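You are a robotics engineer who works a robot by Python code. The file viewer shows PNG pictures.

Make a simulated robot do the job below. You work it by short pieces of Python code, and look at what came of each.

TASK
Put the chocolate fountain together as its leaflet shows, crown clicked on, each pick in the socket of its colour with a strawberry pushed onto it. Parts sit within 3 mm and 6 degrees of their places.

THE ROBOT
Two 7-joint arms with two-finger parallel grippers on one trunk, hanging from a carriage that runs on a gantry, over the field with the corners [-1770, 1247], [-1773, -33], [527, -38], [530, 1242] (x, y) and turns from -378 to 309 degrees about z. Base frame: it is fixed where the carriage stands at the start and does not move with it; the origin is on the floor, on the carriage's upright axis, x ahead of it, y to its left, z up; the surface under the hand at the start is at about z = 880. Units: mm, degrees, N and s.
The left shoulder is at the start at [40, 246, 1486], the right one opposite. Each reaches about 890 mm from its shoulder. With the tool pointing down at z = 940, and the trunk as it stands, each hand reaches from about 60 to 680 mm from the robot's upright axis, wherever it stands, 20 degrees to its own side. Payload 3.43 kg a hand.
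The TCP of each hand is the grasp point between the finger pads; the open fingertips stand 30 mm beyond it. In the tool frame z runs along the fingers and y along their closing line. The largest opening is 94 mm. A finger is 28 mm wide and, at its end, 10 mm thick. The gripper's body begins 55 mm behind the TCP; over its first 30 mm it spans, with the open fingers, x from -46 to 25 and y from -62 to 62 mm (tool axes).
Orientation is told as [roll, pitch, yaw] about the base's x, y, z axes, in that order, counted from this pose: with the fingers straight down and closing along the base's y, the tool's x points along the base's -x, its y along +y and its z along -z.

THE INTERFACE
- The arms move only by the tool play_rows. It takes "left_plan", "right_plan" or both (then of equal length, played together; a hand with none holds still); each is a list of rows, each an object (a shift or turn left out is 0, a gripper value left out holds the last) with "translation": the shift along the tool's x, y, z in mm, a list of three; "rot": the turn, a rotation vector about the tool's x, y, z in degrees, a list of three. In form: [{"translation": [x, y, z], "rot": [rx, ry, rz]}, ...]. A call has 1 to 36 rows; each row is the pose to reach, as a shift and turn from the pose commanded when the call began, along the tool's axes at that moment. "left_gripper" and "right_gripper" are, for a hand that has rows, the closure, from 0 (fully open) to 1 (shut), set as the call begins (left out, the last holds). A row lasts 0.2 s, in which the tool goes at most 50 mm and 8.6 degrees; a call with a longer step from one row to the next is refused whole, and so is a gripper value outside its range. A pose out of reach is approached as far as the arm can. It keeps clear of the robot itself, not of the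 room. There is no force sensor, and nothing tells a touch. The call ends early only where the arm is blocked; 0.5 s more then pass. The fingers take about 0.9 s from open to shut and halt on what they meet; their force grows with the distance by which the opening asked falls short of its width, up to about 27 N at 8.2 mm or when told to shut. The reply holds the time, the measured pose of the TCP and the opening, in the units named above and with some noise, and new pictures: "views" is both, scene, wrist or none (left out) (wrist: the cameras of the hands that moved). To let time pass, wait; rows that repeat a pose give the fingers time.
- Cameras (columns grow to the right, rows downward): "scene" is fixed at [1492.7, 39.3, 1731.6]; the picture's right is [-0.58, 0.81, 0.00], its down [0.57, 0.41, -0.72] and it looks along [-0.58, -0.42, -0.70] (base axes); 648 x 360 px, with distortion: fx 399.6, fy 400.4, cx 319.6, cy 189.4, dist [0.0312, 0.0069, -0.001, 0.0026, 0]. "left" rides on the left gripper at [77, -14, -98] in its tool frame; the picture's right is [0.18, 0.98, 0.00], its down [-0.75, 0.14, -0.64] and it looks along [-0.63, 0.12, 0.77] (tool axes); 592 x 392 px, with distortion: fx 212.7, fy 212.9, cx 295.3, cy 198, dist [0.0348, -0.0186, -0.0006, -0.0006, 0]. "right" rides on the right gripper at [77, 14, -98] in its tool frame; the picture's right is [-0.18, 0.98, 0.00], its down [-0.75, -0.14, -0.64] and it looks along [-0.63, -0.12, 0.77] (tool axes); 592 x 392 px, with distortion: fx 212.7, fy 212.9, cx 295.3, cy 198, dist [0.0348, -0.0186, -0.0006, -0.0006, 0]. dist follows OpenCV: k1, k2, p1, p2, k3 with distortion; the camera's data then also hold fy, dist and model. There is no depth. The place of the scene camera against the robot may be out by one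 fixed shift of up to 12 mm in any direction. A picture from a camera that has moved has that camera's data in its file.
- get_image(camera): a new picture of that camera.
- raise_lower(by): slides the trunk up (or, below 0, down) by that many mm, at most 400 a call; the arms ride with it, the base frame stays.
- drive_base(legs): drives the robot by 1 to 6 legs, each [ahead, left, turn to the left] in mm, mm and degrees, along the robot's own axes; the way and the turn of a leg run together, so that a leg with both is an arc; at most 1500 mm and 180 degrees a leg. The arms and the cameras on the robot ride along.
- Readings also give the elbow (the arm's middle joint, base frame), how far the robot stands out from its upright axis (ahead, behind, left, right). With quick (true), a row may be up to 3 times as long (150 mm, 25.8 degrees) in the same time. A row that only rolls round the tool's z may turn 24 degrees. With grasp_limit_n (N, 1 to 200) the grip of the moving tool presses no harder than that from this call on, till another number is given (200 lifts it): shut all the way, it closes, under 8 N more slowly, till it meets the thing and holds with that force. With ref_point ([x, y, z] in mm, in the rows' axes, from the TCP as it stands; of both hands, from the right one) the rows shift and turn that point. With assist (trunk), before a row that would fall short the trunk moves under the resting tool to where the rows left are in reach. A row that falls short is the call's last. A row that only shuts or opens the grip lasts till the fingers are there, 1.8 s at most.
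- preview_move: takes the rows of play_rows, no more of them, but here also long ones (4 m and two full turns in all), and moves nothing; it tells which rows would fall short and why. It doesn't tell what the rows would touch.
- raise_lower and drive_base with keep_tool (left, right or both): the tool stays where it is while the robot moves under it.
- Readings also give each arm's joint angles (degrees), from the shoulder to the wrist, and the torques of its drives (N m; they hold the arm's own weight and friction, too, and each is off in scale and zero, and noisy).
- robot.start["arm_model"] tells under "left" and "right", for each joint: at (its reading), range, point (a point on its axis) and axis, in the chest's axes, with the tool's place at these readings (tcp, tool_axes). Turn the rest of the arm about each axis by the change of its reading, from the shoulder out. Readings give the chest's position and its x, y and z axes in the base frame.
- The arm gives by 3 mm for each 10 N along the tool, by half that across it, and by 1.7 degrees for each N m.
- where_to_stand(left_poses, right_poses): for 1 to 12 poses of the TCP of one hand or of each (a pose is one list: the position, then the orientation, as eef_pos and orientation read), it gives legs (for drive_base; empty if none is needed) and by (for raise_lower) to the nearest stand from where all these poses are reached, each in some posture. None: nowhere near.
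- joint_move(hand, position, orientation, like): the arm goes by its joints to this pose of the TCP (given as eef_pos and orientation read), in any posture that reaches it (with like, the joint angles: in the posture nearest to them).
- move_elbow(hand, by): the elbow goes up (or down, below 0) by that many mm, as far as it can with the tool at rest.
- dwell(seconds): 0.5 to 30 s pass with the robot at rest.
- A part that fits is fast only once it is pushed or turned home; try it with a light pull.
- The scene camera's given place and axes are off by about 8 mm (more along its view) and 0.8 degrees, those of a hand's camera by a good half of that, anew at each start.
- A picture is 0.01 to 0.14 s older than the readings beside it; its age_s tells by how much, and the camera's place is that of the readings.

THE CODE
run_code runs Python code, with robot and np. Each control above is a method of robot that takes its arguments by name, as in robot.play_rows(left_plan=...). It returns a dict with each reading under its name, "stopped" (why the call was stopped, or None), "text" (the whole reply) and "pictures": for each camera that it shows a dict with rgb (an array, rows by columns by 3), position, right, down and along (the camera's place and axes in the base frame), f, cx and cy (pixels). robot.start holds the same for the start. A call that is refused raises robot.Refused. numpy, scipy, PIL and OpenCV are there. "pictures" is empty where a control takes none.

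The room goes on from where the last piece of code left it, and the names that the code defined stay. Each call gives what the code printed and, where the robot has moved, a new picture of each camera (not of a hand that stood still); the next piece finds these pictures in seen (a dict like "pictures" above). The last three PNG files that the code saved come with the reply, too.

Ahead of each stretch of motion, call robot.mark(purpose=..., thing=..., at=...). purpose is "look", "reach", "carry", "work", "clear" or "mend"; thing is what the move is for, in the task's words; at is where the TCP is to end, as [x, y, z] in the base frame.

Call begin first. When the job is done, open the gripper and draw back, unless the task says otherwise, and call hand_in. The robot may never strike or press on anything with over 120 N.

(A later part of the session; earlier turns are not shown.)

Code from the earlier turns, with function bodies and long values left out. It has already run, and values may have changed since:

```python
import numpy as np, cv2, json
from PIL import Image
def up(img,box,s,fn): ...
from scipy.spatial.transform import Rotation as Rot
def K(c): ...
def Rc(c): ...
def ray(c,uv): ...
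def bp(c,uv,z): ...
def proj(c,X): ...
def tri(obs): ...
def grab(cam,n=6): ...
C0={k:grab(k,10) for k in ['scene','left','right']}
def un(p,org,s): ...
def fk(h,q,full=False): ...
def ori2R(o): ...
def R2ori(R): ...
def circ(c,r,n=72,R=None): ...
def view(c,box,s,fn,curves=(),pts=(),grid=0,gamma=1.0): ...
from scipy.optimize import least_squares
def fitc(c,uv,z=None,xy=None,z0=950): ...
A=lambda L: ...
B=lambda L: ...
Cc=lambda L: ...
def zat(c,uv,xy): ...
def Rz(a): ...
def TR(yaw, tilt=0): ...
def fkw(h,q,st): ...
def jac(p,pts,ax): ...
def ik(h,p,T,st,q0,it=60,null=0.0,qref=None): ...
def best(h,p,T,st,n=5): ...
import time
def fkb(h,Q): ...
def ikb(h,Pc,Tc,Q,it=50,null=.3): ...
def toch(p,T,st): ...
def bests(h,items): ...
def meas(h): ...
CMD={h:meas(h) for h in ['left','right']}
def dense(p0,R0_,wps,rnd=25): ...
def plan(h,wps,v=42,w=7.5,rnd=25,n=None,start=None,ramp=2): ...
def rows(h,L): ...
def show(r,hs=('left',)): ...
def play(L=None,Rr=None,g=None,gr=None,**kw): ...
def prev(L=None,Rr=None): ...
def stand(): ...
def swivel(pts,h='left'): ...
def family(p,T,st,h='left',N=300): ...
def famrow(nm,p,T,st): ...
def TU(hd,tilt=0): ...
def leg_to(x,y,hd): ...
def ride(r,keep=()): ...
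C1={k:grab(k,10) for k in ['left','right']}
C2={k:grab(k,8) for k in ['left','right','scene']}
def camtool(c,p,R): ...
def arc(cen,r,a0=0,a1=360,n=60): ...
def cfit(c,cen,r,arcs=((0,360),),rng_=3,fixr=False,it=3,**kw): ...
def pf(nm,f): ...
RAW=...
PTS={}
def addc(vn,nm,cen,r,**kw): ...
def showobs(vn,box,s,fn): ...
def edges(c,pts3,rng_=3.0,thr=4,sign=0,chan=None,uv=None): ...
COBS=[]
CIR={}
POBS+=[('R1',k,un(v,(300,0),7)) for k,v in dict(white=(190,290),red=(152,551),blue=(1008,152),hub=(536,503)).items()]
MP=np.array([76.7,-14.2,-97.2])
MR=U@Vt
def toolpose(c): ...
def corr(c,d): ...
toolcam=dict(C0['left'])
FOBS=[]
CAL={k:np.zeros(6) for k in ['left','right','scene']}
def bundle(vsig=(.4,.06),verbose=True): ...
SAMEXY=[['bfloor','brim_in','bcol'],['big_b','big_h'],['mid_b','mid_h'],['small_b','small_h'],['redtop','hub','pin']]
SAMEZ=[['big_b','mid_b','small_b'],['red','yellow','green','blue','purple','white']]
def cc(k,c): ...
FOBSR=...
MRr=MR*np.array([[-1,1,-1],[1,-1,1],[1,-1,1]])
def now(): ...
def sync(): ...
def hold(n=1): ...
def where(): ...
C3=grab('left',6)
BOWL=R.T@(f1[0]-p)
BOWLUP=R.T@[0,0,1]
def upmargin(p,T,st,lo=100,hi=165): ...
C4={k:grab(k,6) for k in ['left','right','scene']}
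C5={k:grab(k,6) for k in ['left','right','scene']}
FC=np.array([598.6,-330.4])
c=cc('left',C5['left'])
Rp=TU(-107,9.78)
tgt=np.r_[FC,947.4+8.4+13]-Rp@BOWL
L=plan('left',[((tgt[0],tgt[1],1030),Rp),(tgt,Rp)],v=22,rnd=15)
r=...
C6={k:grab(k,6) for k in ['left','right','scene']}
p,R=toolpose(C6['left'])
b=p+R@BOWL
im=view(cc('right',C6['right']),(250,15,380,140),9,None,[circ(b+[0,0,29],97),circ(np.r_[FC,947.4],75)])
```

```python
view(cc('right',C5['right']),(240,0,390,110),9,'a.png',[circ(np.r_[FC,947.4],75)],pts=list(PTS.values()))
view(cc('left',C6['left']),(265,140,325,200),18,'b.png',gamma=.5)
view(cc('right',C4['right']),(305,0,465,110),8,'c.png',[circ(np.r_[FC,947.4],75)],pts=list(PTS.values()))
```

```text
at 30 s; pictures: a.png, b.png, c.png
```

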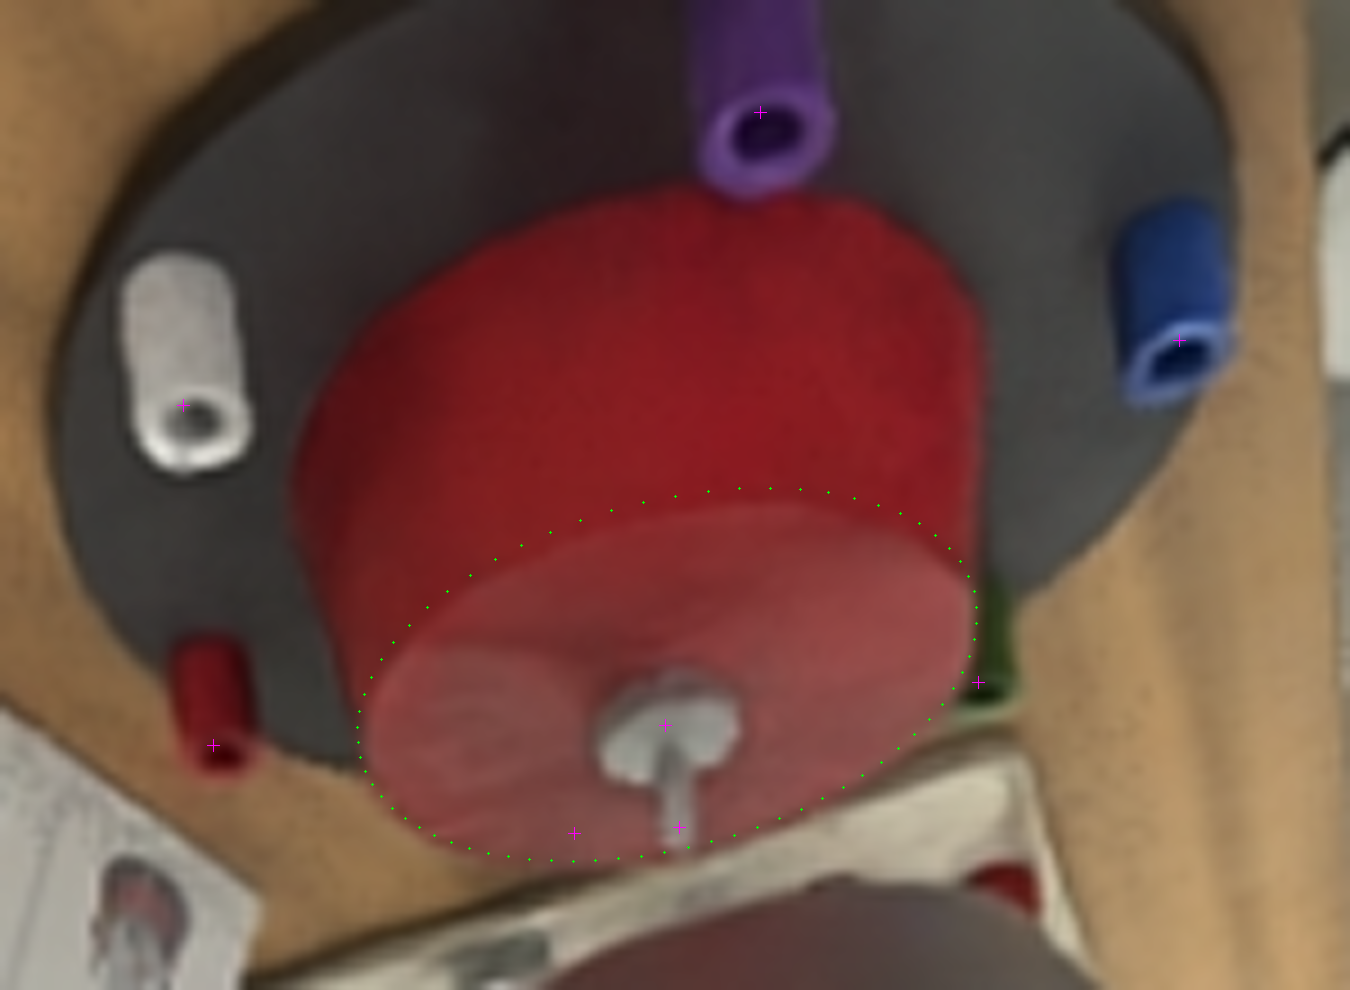

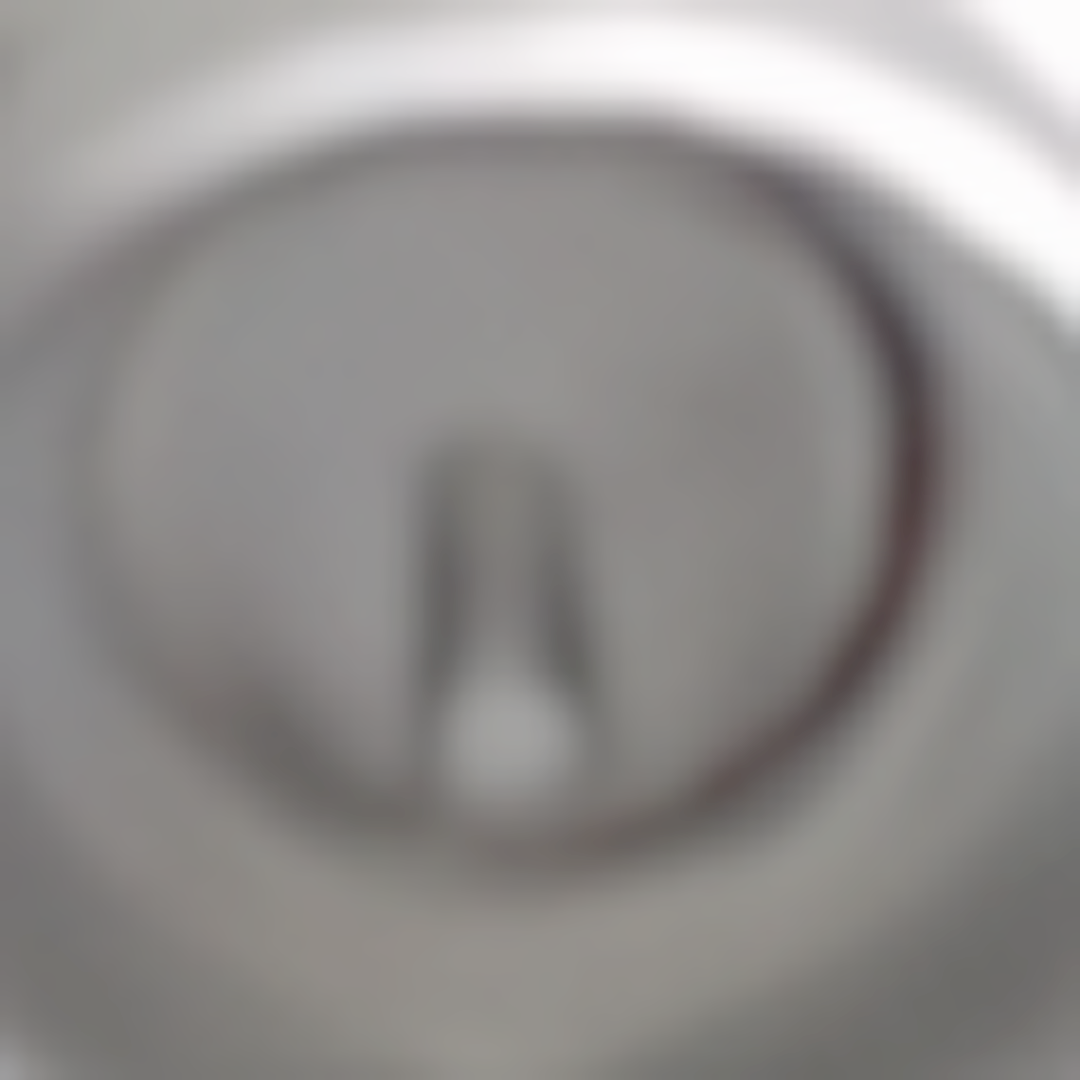

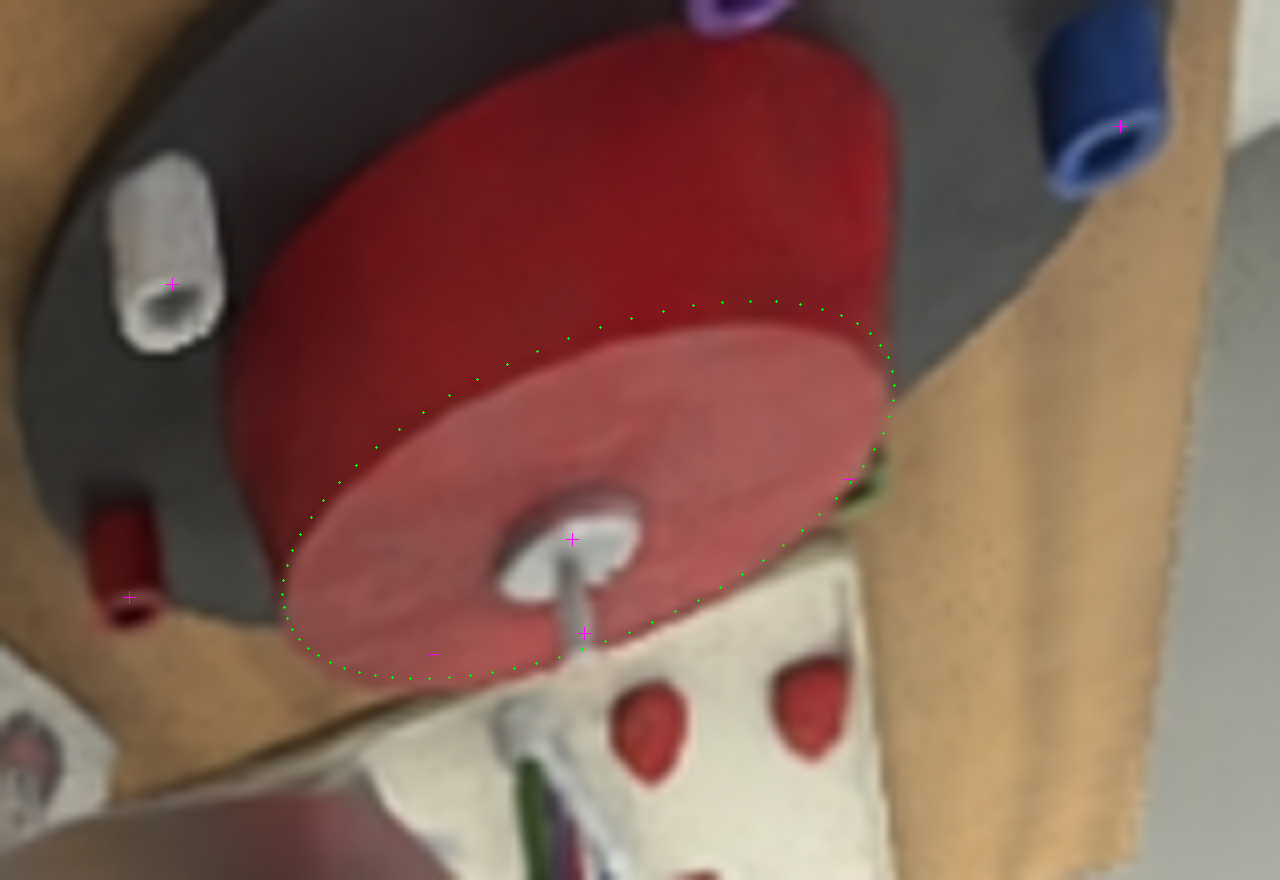

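```python
def norm_uv(c,uv): return np.c_[cv2.undistortPoints(np.array(uv,float).reshape(-1,1,2),K(c),np.array(c['dist'],float)).reshape(-1,2),np.ones(len(np.reshape(uv,(-1,2))))]
def rod(v):
    return cv2.Rodrigues(np.radians(np.array(v,float)))[0]
def bundle(vsig=(.5,.07),verbose=True,nfev=20):
    cn=list(CIR);pn=list(PTS);vn=[v for v in RAW if RAW[v][0]!='scene']
    base={v:(np.array(c['position'],float),Rc(c),c['f']) for v,(k,c) in RAW.items()}
    CO=[(v,n,norm_uv(RAW[v][1],uv)) for v,n,uv in COBS]; PO=[(v,n,norm_uv(RAW[v][1],uv)[0,:2]) for v,n,uv in POBS]
    FO={'left':(np.array([X for X,u in FOBS]),norm_uv(toolcam,[u for X,u in FOBS])[:,:2],MP,MR),'right':(np.array([X for X,u in FOBSR]),norm_uv(toolcam,[u for X,u in FOBSR])[:,:2],MP*[1,-1,1],MRr)}
    x0=np.r_[CAL['left'],CAL['right'],CAL['scene'],np.ravel([CIR[k] for k in cn]),np.ravel([PTS[k] for k in pn]),np.zeros(6*len(vn)),np.zeros(3)]
    def unpack(x):
        cal=dict(left=x[:6],right=x[6:12],scene=x[12:18]); i=18
        ci={k:x[i+4*j:i+4*j+4] for j,k in enumerate(cn)}; i+=4*len(cn)
        pt={k:x[i+3*j:i+3*j+3] for j,k in enumerate(pn)}; i+=3*len(pn)
        dv={k:x[i+6*j:i+6*j+6] for j,k in enumerate(vn)}; i+=6*len(vn)
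        return cal,ci,pt,dv,x[i:]
    def res(x):
        cal,ci,pt,dv,ex=unpack(x); cams={}; R=[]
        for v,(o,Rm,f) in base.items():
            d=cal[RAW[v][0]]+dv.get(v,0); cams[v]=(o+Rm.T@d[:3],rod(d[3:]).T@Rm,f)
        for v,n,q in CO:
            o,Rm,f=cams[v]; d=q@Rm; t=(ci[n][2]-o[2])/d[:,2]; P=o[:2]+d[:,:2]*t[:,None]-ci[n][:2]; rr=np.linalg.norm(P,axis=1)
            nrm=P/rr[:,None]; g=np.c_[nrm,-(nrm*d[:,:2]).sum(1)/d[:,2]]; sc_=np.linalg.norm(g,axis=1)*t/f
            R.append((rr-ci[n][3])/sc_/.4*np.sqrt(min(1,6/len(q))))
        for v,n,q in PO:
            o,Rm,f=cams[v]; X=Rm@(pt[n]-o); R.append((X[:2]/X[2]-q)*f/.4)
        for k,(X,q,o,Rm) in FO.items():
            d=cal[k]; Y=(X+np.c_[np.sign(X[:,:2]),np.ones(len(X))]*ex-(o+Rm.T@d[:3]))@(rod(d[3:]).T@Rm).T
            R.append(((Y[:,:2]/Y[:,2:]-q)*212.8/np.array([.6,1.2])).ravel())
        R.append(ex/.7)
        for k,s,a in (('left',np.array([2.5,2.5,8]),.35),('right',np.array([2.5,2.5,8]),.35),('scene',8,.6)): R+= [cal[k][:3]/s,cal[k][3:]/a]
        for v in vn: R+=[dv[v][:3]/vsig[0],dv[v][3:]/vsig[1]]
        for g in SAMEXY:
            g=[(ci[k] if k in ci else pt[k])[:2] for k in g if k in ci or k in pt]
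            for a in g[1:]: R.append((a-g[0])/.2)
        for g in SAMEZ:
            g=[(ci[k] if k in ci else pt[k])[2] for k in g if k in ci or k in pt]; R.append((np.array(g)-np.mean(g))/.2)
        for a,b in SAMER: R.append([(ci[a][3]-ci[b][3])/.1])
        return np.concatenate(R)
    o=least_squares(res,x0,loss='soft_l1',max_nfev=nfev,x_scale='jac'); cal,ci,pt,dv,ex=unpack(o.x)
    CAL.update(cal);CIR.update(ci);PTS.update(pt)
    cov=np.sqrt(np.diag(np.linalg.pinv(o.jac.T@o.jac)))
    if verbose:
        for j,k in enumerate(cal): print(k,cal[k].round(2),'+-',cov[6*j:6*j+6].round(2))
        print('left mount in tool',corr(toolcam,cal['left'])['position'].round(2),'ex',ex.round(2),'cost',o.cost,len(o.fun))
        for k in ci: print(k,ci[k].round(1),end='; ')
        for k in pt: print(k,pt[k].round(1),end='; ')
        print()
    return dv
SAMER=[]
def addc(vn,nm,cen,r,**kw):
    f=pf(vn+' '+nm,cfit(cc(*RAW[vn]),cen,r,**kw)); COBS.append((vn,nm,f[2])); CIR.setdefault(nm,np.r_[f[0],f[1]]); return f
RAW.update(R4=('right',C4['right']),R5=('right',C5['right']),R6=('right',C6['right']),L6=('left',C6['left']),S6=('scene',C6['scene']))
POBS+=[('R5',k,un(v,(240,0),9)) for k,v in dict(white=(193,421),red=(224,756),blue=(1180,360),purple=(768,134),hub=(670,740)).items()]
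POBS+=[('R4',k,un(v,(305,0),8)) for k,v in dict(white=(170,304),red=(130,610),blue=(1110,151),hub=(570,556)).items()]
POBS+=[('L6','pin',un((515,745),(265,140),18)),('L6','hub',un((497,497),(265,140),18))]
for vn in ('R4','R5'): addc(vn,'redtop',(600,-330,950),75,rng_=3,arcs=((90,270),),thr=2)
p,R=toolpose(C6['left']); b=p+R@BOWL
addc('L6','rim6',b+[0,0,29],92.7,sign=1,rng_=4); addc('R6','rim6',b+[0,0,29],92.7,sign=1,rng_=2.5,arcs=((100,260),(290,340),(30,80)))
SAMER.append(('rim6','brim_in'))
t0=time.time();dv=bundle();print(time.time()-t0)
for k in dv: print(k,dv[k].round(2))
```

```text
R4 redtop [ 601.19 -332.35  950.  ] r 74.79 n 36 res 0.37
R5 redtop [ 599.38 -330.92  950.  ] r 74.43 n 32 res 0.57
L6 rim6 [ 596.87 -332.34  998.15] r 92.79 n 39 res 0.10
R6 rim6 [ 601.23 -335.22  998.15] r 94.00 n 26 res 0.46
left [-0.07 -2.96 -9.31 -0.56  0.23 -0.59] +- [0.45 0.69 1.19 0.17 0.14 0.12]
right [ 0.2   4.14  9.81  0.04 -0.14 -0.21] +- [0.42 0.69 1.06 0.16 0.13 0.12]
scene [-2.14 -3.8  -5.73 -0.06  0.   -0.27] +- [4.93 4.94 2.32 0.24 0.23 0.13]
left mount in tool [  84.79  -15.78 -102.44] ex [-0.53  0.53  0.03] cost 40.55102215068777 1511
bfloor [1192.1 -586.4  891.7   73.7]; brim_in [1192.1 -586.5  921.1   93.5]; bcol [1192.1 -586.4  911.2   26.2]; big_b [1000.9 -614.   883.3   68.2]; big_h [1000.9 -613.9  919.7   21.8]; mid_b [ 860.8 -618.7  883.3   55.3]; mid_h [ 860.8 -618.6  920.4   18.5]; small_b [ 940.7 -491.8  883.3   42.2]; small_h [ 940.7 -491.8  920.9   15.6]; redtop [ 598.5 -328.9  949.4   74.5]; rim6 [ 597.  -332.6  998.4   93.5]; red [ 594.7 -452.   916.7]; yellow [ 704.  -393.   916.7]; green [ 705.2 -269.6  916.7]; blue [ 599.9 -205.1  916.7]; purple [ 492.1 -264.8  916.7]; white [ 489.5 -388.4  916.7]; pin [ 598.5 -328.8  979.7]; hub [ 598.6 -328.9  954.5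]; 
7.493088006973267
L0 [ 0.14  0.05 -0.03  0.    0.01  0.  ]
R0 [-0.03 -0.   -0.08 -0.01 -0.01 -0.01]
L1 [-0.08  0.09 -0.09 -0.02 -0.02 -0.02]
R1 [-0.15 -0.15  0.01  0.02 -0.03 -0.02]
L2 [ 0.1   0.05  0.12 -0.01  0.01  0.01]
R2 [ 0.  0.  0.  0. -0.  0.]
R4 [ 0.28 -0.05 -0.09  0.01  0.05  0.02]
R5 [-0.03  0.14  0.12 -0.02 -0.01 -0.01]
R6 [-0.03 -0.   -0.03  0.   -0.    0.  ]
L6 [-0.18 -0.25 -0.    0.01 -0.    0.  ]
at 30 s; pictures: none, as the robot has not moved
```

```python
FC=np.array([598.5,-328.9])
def rel(d,n=None,v=15,R=None,g=None,wait=0,**kw):
    p,Q=CMD['left']; L=plan('left',[(p+np.array(d,float),Q if R is None else R)],v=v,n=n,ramp=1); L+= [L[-1]]*wait
    return play(L,g=g,**kw)
p,R=toolpose(C6['left']); BOWLRIM=R.T@(CIR['rim6'][:3]-p)
r=rel([1.5,3.7,-3.5],n=2); p,R=where(); e=FC-(p+R@BOWLRIM)[:2]; print('err',e,(p+R@BOWLRIM)[2]-37.8)
```

```text
t 30.9 stopped None stand [520.6, 78.8, -102.8] 1492.6
  left [600.0, -326.1, 1001.3] [-0.4, 9.8, 73.2] gap 56.3 q [56.6, 41.2, -92.5, 109.1, -67.5, -40.0, -33.3] elbow [892.2, -287.6, 1338.1] 
    tq [22.61, -1.26, 5.64, 5.45, 0.74, -0.19, 0.38] meas-cmd [-0.8 -2.  -0. ]
  tool [ 598.48 -327.58 1001.87] [-0.16  9.75 73.27] vs cmd [-2.32 -3.49  0.57]
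err [0.56486308 1.50876433] 957.3242512647034
at 31 s; pictures: scene, left
```

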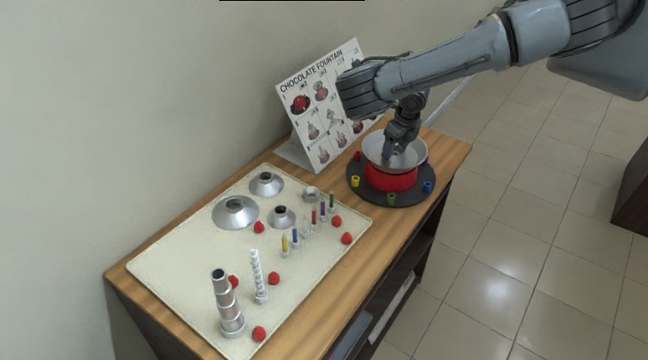

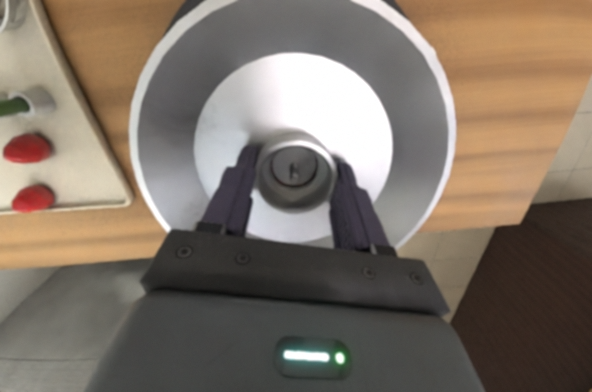

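```python
C7=grab('left',6); p,R=toolpose(C7); b=p+R@BOWLRIM
view(cc('left',C7),(260,135,330,205),15,'a.png',[circ(np.r_[FC,954.5],17.5),circ(b-[0,0,29.4],19.5)],pts=[PTS['pin'],PTS['hub']],gamma=.6)
```

```text
at 31 s; pictures: a.png
```

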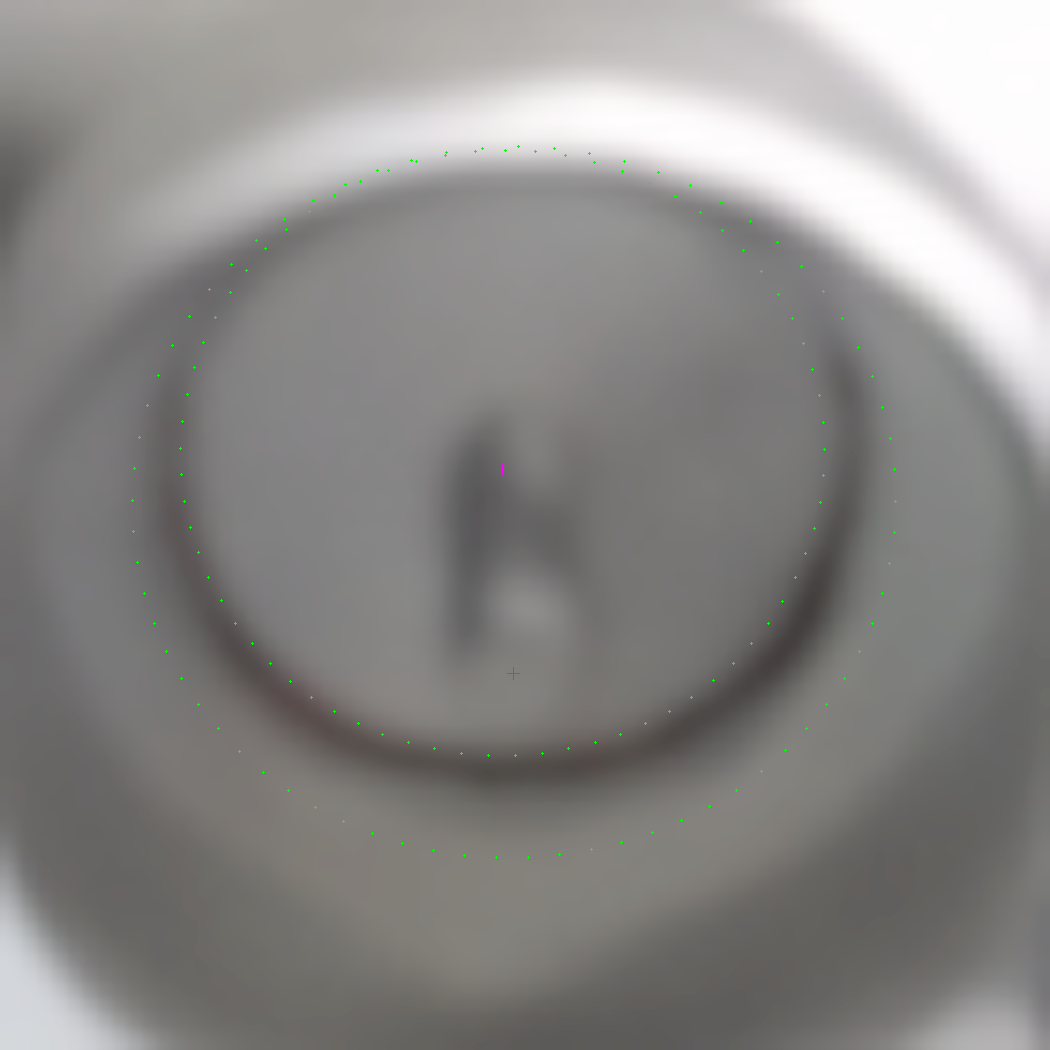

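```python
p0,Q=CMD['left']
L=[(p0+[.4,1.4,-1.5],Q),(p0+[.4,1.4,-5],Q),(p0+[.4,1.4,-8],Q),(p0+[.4,1.4,-10],Q)]
r=play(L); p,R=where(); e=FC-(p+R@BOWLRIM)[:2]; print('err',e,(p+R@BOWLRIM)[2]-37.8)
C8={k:grab(k,5) for k in ['left','right']}
b=p+R@BOWLRIM
view(cc('left',C8['left']),(260,135,330,205),15,'a.png',[circ(np.r_[FC,954.5],17.5)],pts=[PTS['pin'],PTS['hub']],gamma=.6)
im=view(cc('right',C8['right']),(250,15,380,140),9,None,[circ(b,93.5),circ(np.r_[FC,949.4],74.5)]); Image.fromarray(im[::-1,::-1].copy()).save('b.png')
```

```text
t 31.9 stopped None stand [520.6, 78.8, -102.8] 1492.7
  left [599.0, -325.8, 992.1] [-0.2, 9.9, 73.0] gap 56.1 q [55.8, 41.1, -92.9, 108.2, -65.7, -40.5, -35.0] elbow [895.2, -285.7, 1335.0] 
    tq [18.69, -0.63, 5.35, 5.63, 1.36, -0.21, 0.39] meas-cmd [-2.2 -3.1  0.8]
  tool [ 599.73 -325.23  993.88] [-0.06  9.87 73.19] vs cmd [-1.47 -2.54  2.58]
err [-0.66173603 -0.82765063] 949.3380282805635
at 32 s; pictures: scene, left, a.png, b.png
```

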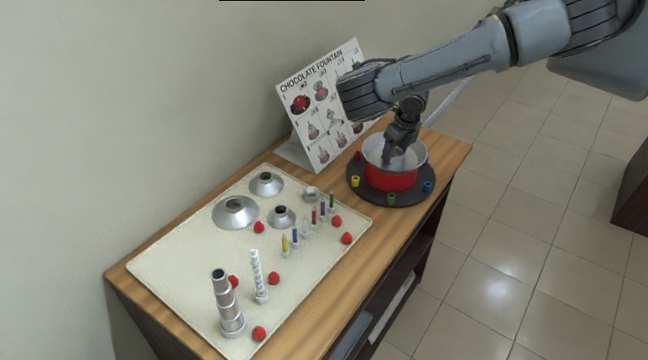

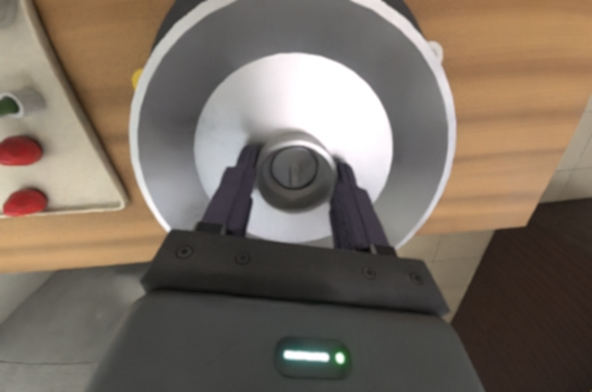

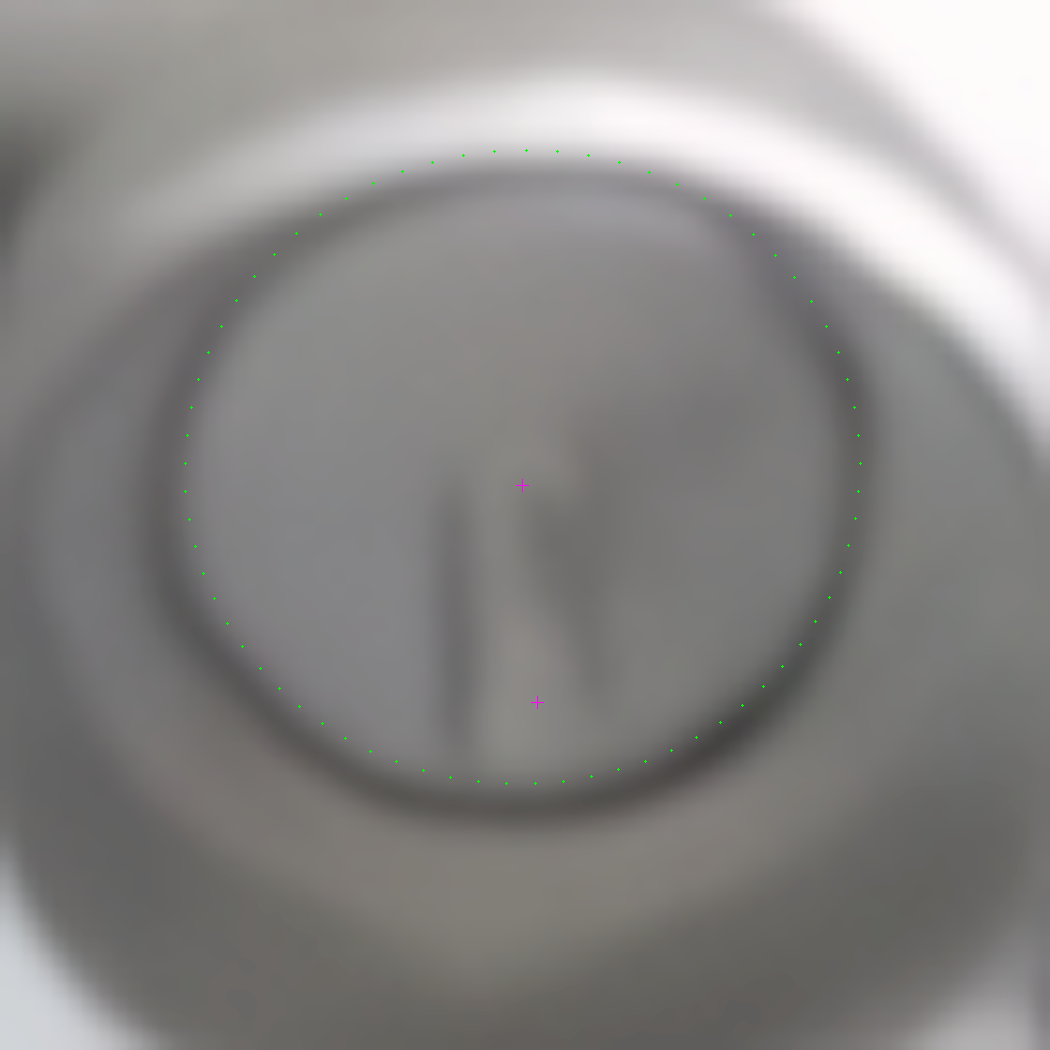

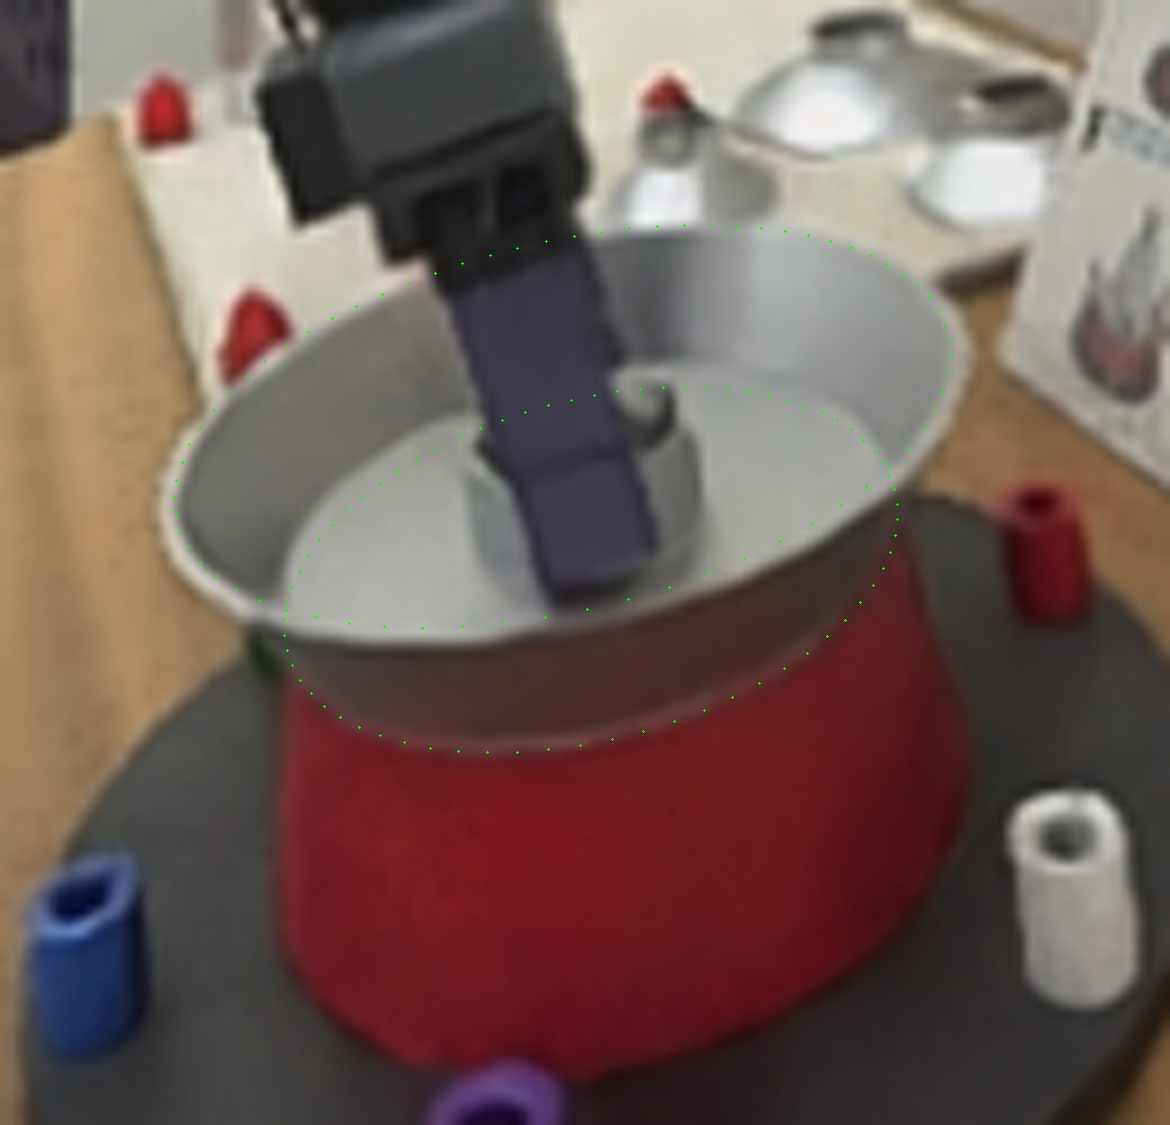

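```python
scc=cc('scene',C0['scene']); l1=cc('left',C1['left']); l2=cc('left',C2['left']); l3=cc('left',C3)
print('auger top',tri([(scc,B([(585,165)])[0]),(l1,un((10,362),(0,0),6))]))
f=fitc(scc,B([(600,615),(620,638),(660,645),(705,622),(725,585)]),z=906);print('aug holder',f)
f=fitc(scc,B([(255,925),(295,975),(360,995),(440,968),(495,915),(512,850)]),z=904);print('tower holder',f)
print(fitc(scc,B([(171,400),(190,430),(220,439),(265,422),(292,380),(275,347),(240,336),(195,355)]),xy=f[0][:2],z0=1080))
F=lambda z,tl=5,hd=-107:((598.5,-328.9,z),TU(hd,tl))
seq=[F(1060,10),((1167,-365,1130),TU(-45,5)),((1167,-365,1055),TU(-45,5)),((1167,-365,1150),TU(-45,5)),F(1170),F(1125),F(1200),((1254,-369,1160),TU(-40,5)),((1254,-369,1075),TU(-40,5)),((1254,-369,1150),TU(-40,5)),((800,-350,1350),TU(-85,5)),F(1350),F(1145)]
r=prev([(np.array(p,float),R) for p,R in seq])
```

```text
auger top (array([1166.73363041, -364.06471463, 1071.51125602]), [array([-0.1,  0. ]), array([0.1, 0.3])])
aug holder (array([1165.5, -366.4,  906. ,   15.2]), np.float64(0.23))
tower holder (array([1253.8, -370.4,  904. ,   28.9]), np.float64(0.24))
(array([1253.8, -370.4, 1091.6,   11.3]), np.float64(0.57))
13 rows: left hand would fall short: row 13 (row 13: joint 1, 2 at its end (1 is at the shoulder); short by 38.0 mm and 0.0 degrees; another posture of the arm reaches the last pose; with assist the robot looks for a place from which the rows are in reach)
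at 32 s; pictures: scene
```

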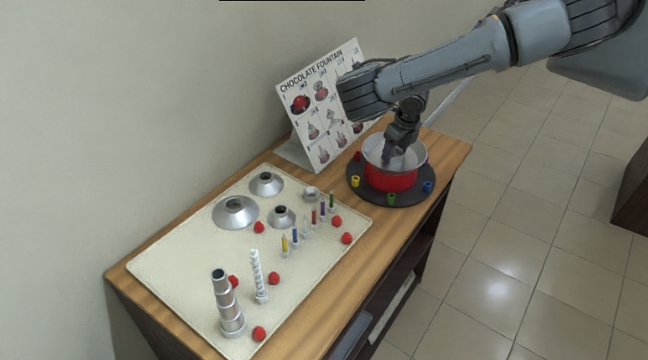

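```python
robot.mark(purpose='clear',thing='bowl of the chocolate fountain',at=[599,-326,1070])
r=play(hold(),g=0.24)
robot.mark(purpose='reach',thing='auger of the chocolate fountain',at=[1166,-364,1058])
p0,Q=CMD['left']
L=plan('left',[(p0+[0,0,90],Q),((900,-360,1150),TU(-75,7)),((1162,-360,1150),TU(-45,5)),((1162,-360,1118),TU(-45,5))],rnd=50)
r=prev(L)
if 'every row' in r['text']: r=play(L); where()
```

```text
t 32.7 stopped None stand [520.6, 78.8, -102.8] 1492.5
  left [599.2, -324.5, 991.6] [-0.2, 9.9, 73.0] gap 70.9 q [55.6, 41.1, -93.0, 107.9, -65.2, -40.6, -35.3] elbow [893.1, -285.7, 1331.5] 
    tq [21.0, -0.57, 5.21, 5.71, 0.66, -0.15, 0.45] meas-cmd [-2.  -1.8  0.3]
18 rows: every row is in reach
t 36.7 stopped None stand [520.6, 78.8, -102.8] 1488.8
  left [1161.9, -361.8, 1119.6] [-0.2, 5.0, 134.8] gap 70.9 q [68.5, 96.8, -92.4, 79.3, -63.5, 3.2, -47.8] elbow [1083.3, -86.0, 1491.6] 
    tq [9.04, 4.89, 6.26, 0.72, 0.72, -0.18, 0.49] meas-cmd [-0.1 -1.8  1.6]
  tool [1163.   -361.28 1118.58] [ -0.15   4.97 134.8 ] vs cmd [ 1.   -1.28  0.58]
at 37 s; pictures: scene, left
```

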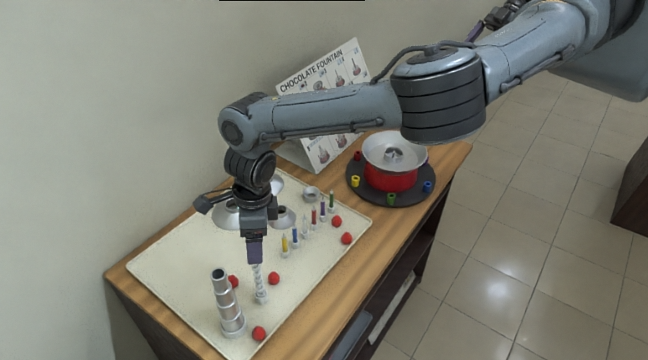

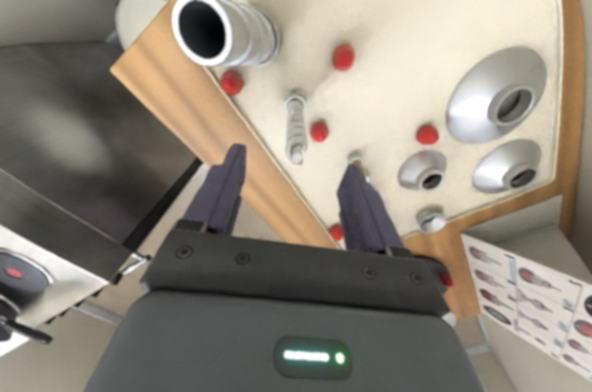

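```python
C9={k:grab(k,8) for k in ['left','right','scene']}; c=cc('left',C9['left'])
view(c,(265,80,335,175),13,'a.png',[circ((1165.5,-366.4,906),15.2)],pts=[(1166.7,-364.1,1071.5)],gamma=1.5)
view(c,(160,0,300,110),9,'b.png',[circ((1253.8,-370.4,1091.6),11.3),circ((1253.8,-370.4,904),28.9)])
im=view(cc('right',C9['right']),(250,15,380,140),9,None,[circ(np.r_[FC,987.2],93.5),circ(np.r_[FC,977.3],26.2)],pts=[PTS['pin']]); Image.fromarray(im[::-1,::-1].copy()).save('c.png')
```

```text
at 37 s; pictures: a.png, b.png, c.png
```

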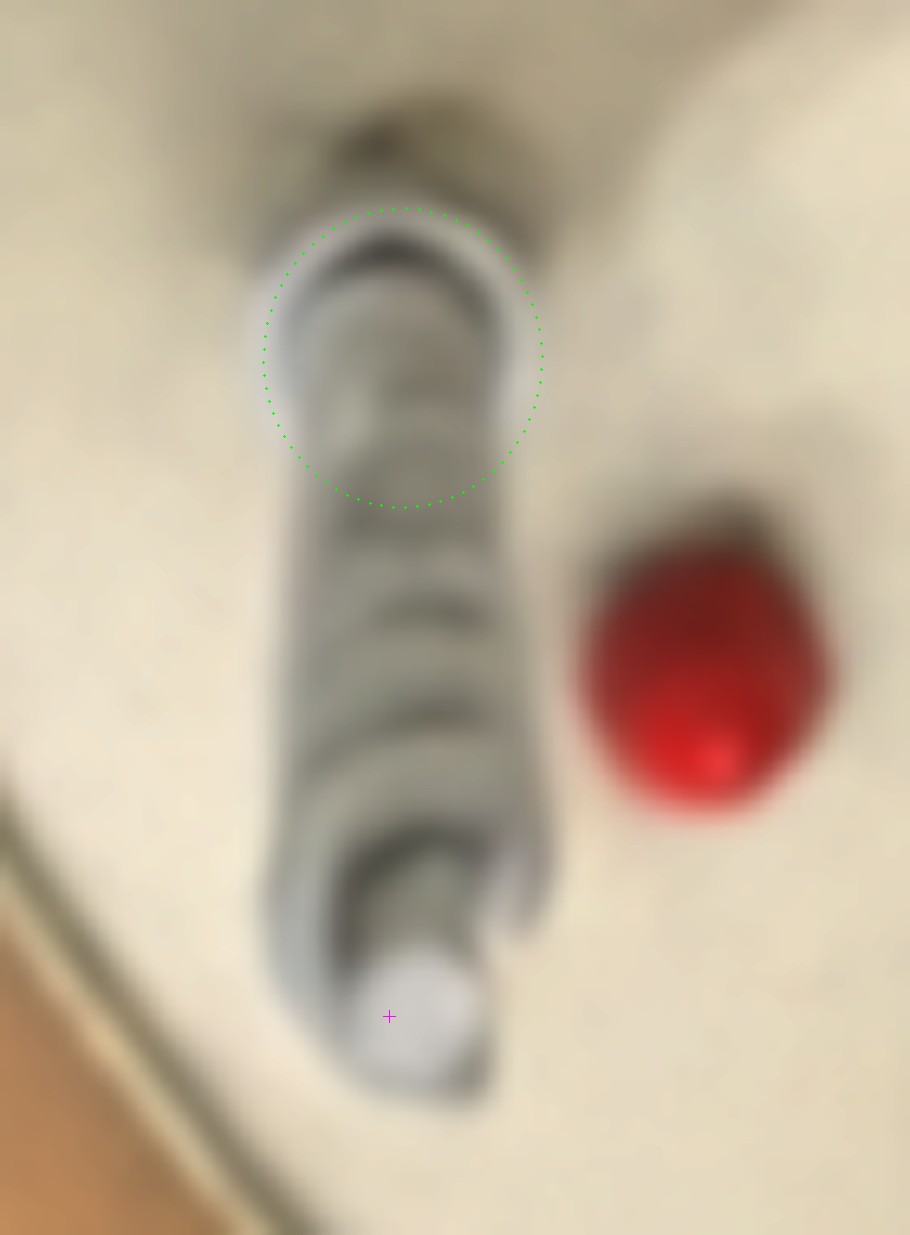

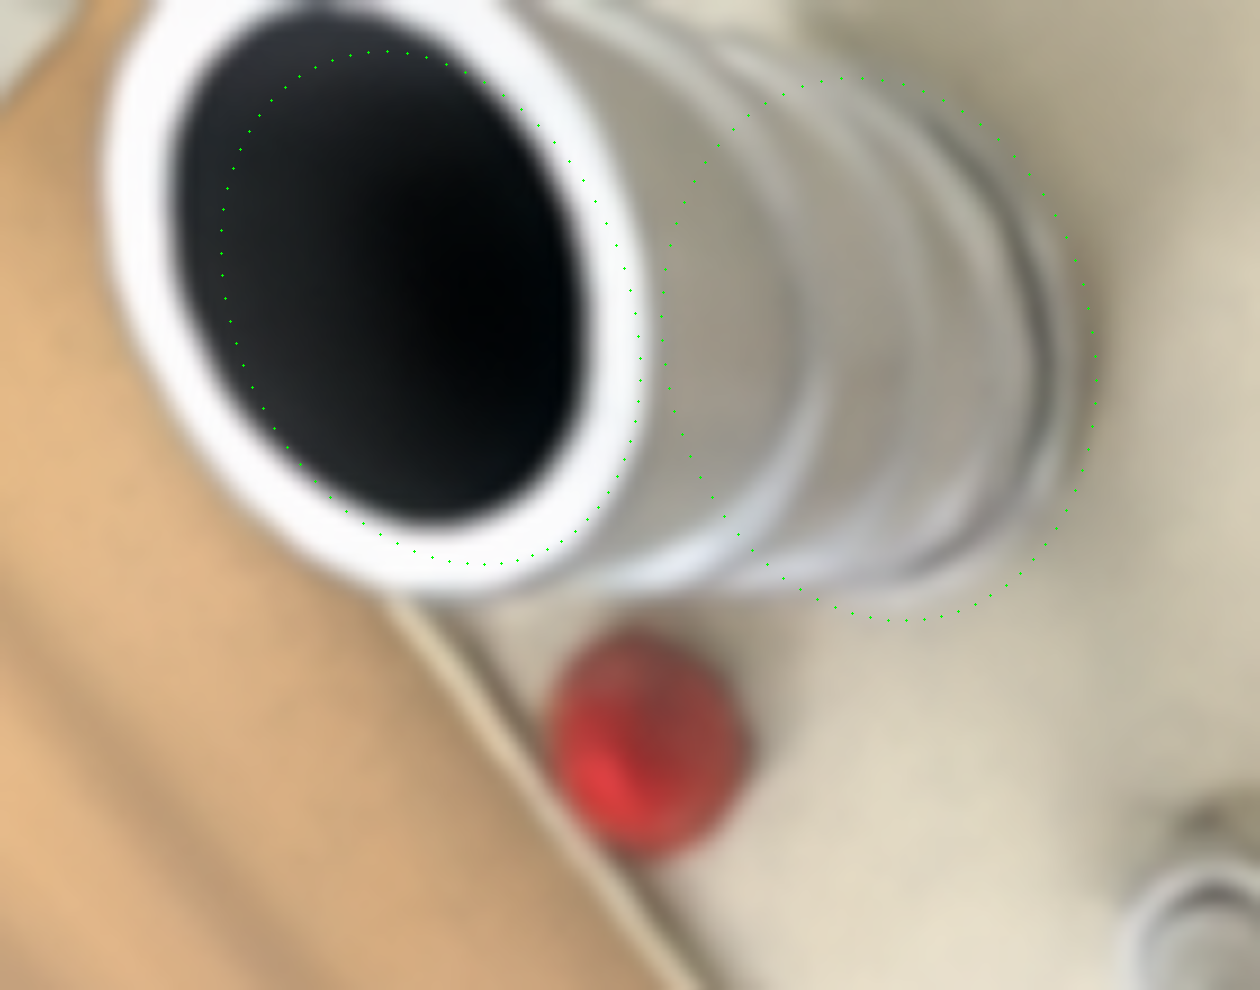

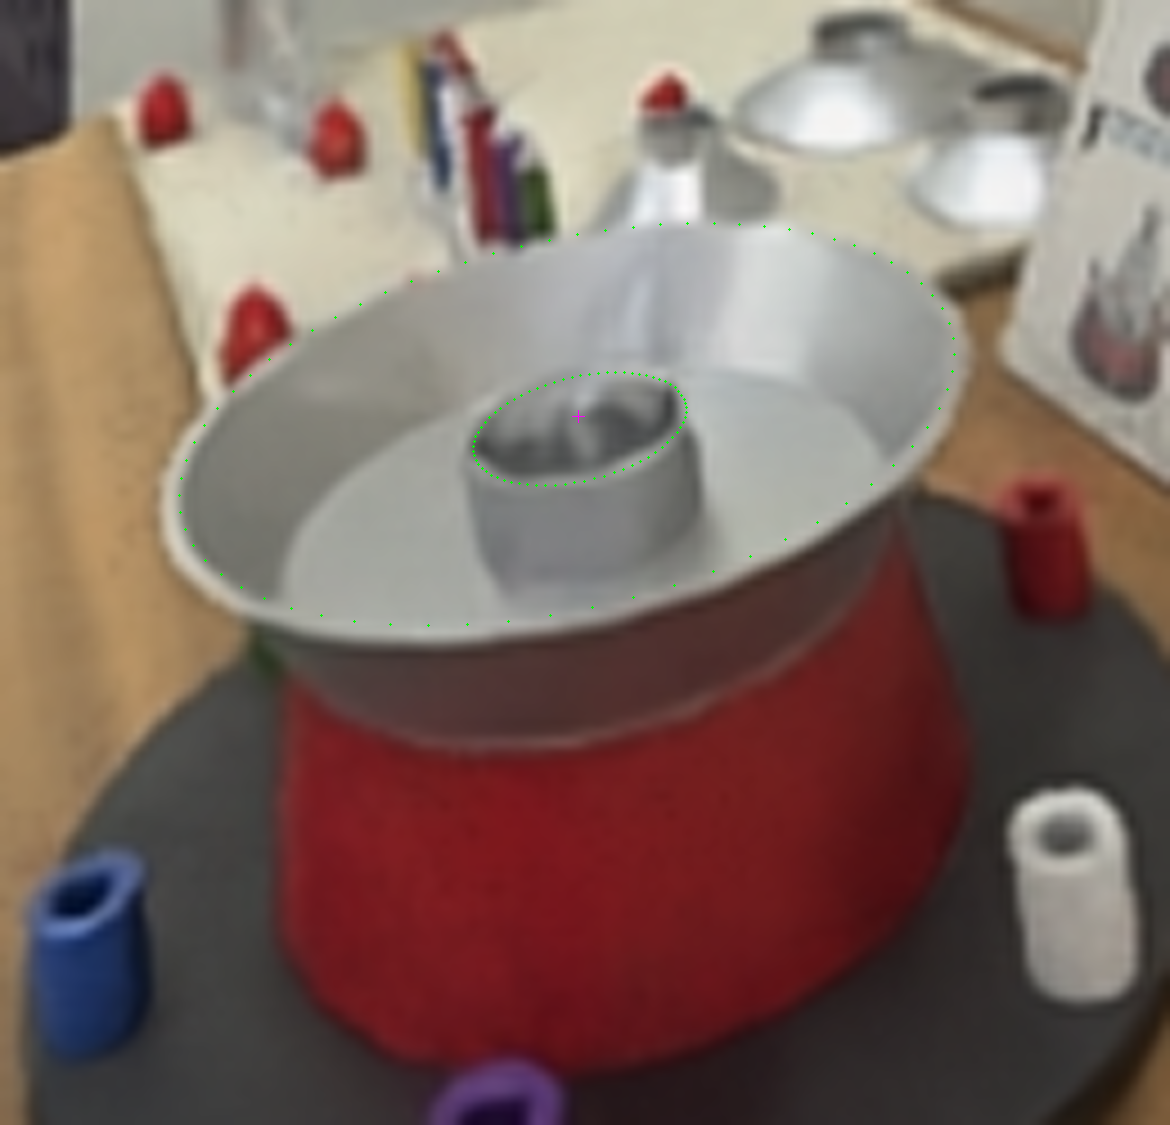

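```python
RAW.update(L9=('left',C9['left']),R9=('right',C9['right']))
POBS+=[('L9','augtop',un((416,1012),(265,80),13)),('S0','augtop',B([(585,165)])[0]),('L1','augtop',un((10,362),(0,0),6))]; PTS['augtop']=np.array([1166.,-365,1071.5])
X=bp(c,un((382,268),(160,0),9),1091.6); print(X)
addc('L9','towtop',X,11.6,sign=1,rng_=4); addc('S0','towtop',(1253.8,-370.4,1091.6),11.3,sign=1,rng_=2)
for nm in ('big','mid','small'):
    addc('L9',nm+'_h',CIR[nm+'_h'][:3],CIR[nm+'_h'][3],sign=1,rng_=2.5)
    addc('L9',nm+'_b',CIR[nm+'_b'][:3],CIR[nm+'_b'][3],rng_=2.5,thr=3,chan=(.8,.4,-1.0),arcs=((-90,90),))
addc('L9','aughold',(1166,-365.5,906),12,sign=1,rng_=2,arcs=((-110,20),),thr=2,fixr=True); COBS.pop(); ah=CIR.pop('aughold')
dv=bundle(); print({k:dv[k].round(2) for k in ('L9',)})
```

```text
[1257.02250155 -369.86414694 1091.6       ]
L9 towtop [1256.59 -369.46 1091.6 ] r 11.53 n 63 res 0.05
S0 towtop [1254.86 -370.75 1091.6 ] r 11.54 n 72 res 0.20
L9 big_h [1001.68 -614.18  919.72] r 21.33 n 72 res 0.36
L9 big_b [1001.77 -613.89  883.29] r 68.34 n 36 res 0.31
L9 mid_h [ 862.33 -617.84  920.43] r 18.45 n 72 res 0.39
L9 mid_b [ 862.46 -617.62  883.29] r 55.48 n 35 res 0.33
L9 small_h [ 942.43 -490.88  920.87] r 15.36 n 64 res 0.22
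L9 small_b [ 942.06 -491.44  883.3 ] r 42.13 n 35 res 0.26
L9 aughold [1166.56 -365.98  906.  ] r 12.00 n 26 res 0.05
left [-0.28 -3.16 -9.41 -0.63  0.29 -0.55] +- [0.34 0.64 1.1  0.14 0.1  0.1 ]
right [ 0.16  4.17  9.79  0.06 -0.13 -0.21] +- [0.42 0.69 1.01 0.15 0.13 0.12]
scene [-4.22 -7.19 -5.98 -0.23  0.1  -0.27] +- [2.86 3.96 2.23 0.19 0.14 0.12]
left mount in tool [  84.97  -16.02 -102.39] ex [-0.52  0.55  0.06] cost 51.42364161395822 1978
bfloor [1192.  -586.6  891.7   73.7]; brim_in [1192.1 -586.7  921.2   93.6]; bcol [1192.  -586.6  911.5   26.1]; big_b [1000.8 -614.4  882.9   68.3]; big_h [1000.9 -614.3  919.9   21.6]; mid_b [ 860.6 -618.8  882.9   55.4]; mid_h [ 860.6 -618.7  920.3   18.5]; small_b [ 940.5 -491.9  882.9   42.2]; small_h [ 940.5 -491.8  920.3   15.6]; redtop [ 598.6 -328.7  949.2   74.5]; rim6 [ 596.9 -332.5  998.4   93.5]; towtop [1255.7 -370.2 1094.9   11.3]; red [ 594.7 -451.8  916.5]; yellow [ 704.1 -392.8  916.5]; green [ 705.3 -269.4  916.5]; blue [ 600.  -204.9  916.6]; purple [ 492.1 -264.6  916.5]; white [ 489.5 -388.2  916.5]; pin [ 598.5 -328.6  979.5]; hub [ 598.6 -328.7  954.3]; augtop [1166.2 -365.6 1072.6]; 
{'L9': array([-0.03,  0.21,  0.01, -0.03,  0.02, -0.01])}
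at 37 s; pictures: none, as the robot has not moved
```

```python
def goto(p,R,v=22,g=None,via=(),n=None,rnd=15,ramp=2,w=7.5,**kw):
    # move in free air so that the measured tool ends at p,R
    pm,Rm=now(); pc,Rcmd=CMD['left']; dp=pc-pm; dR=Rcmd@Rm.T
    W=[(np.array(a,float)+dp,None if b is None else dR@b) for a,b in list(via)+[(p,R)]]
    L=plan('left',W,v=v,rnd=rnd,n=n,ramp=ramp,w=w)
    r=robot.preview_move(left_plan=rows('left',L))
    if 'every row' not in r['text']: print('NOT PLAYED',len(L),r['text']); return None
    r=play(L,g=g,**kw); pm,Rm=now(); print('  tool',pm.round(2),R2ori(Rm).round(2),'err',(pm-p).round(2),'ang',np.degrees(Rot.from_matrix(Rm@R.T).as_rotvec()).round(2)); return r
def clo(gap): return float(np.clip(1-gap/94.,0,1))
r=goto((1165.8,-365.2,1048),TU(-45,5),g=clo(38),via=[((1165.8,-365.2,1100),TU(-45,5))])
```

```text
t 38.2 stopped None stand [520.6, 78.8, -102.8] 1488.8
  left [1163.1, -366.3, 1045.3] [-0.2, 5.3, 135.3] gap 38.0 q [61.5, 89.7, -98.7, 72.8, -50.3, 6.3, -44.5] elbow [1075.3, -120.7, 1468.6] 
    tq [10.49, 6.67, 5.27, -0.91, 0.6, -0.22, 0.49] meas-cmd [-1.7 -2.4 -2.1]
  tool [1163.82 -366.24 1046.6 ] [ -0.02   5.24 135.36] err [-1.98 -1.04 -1.4 ] ang [-0.15 -0.19  0.36]
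at 38 s; pictures: scene, left
```

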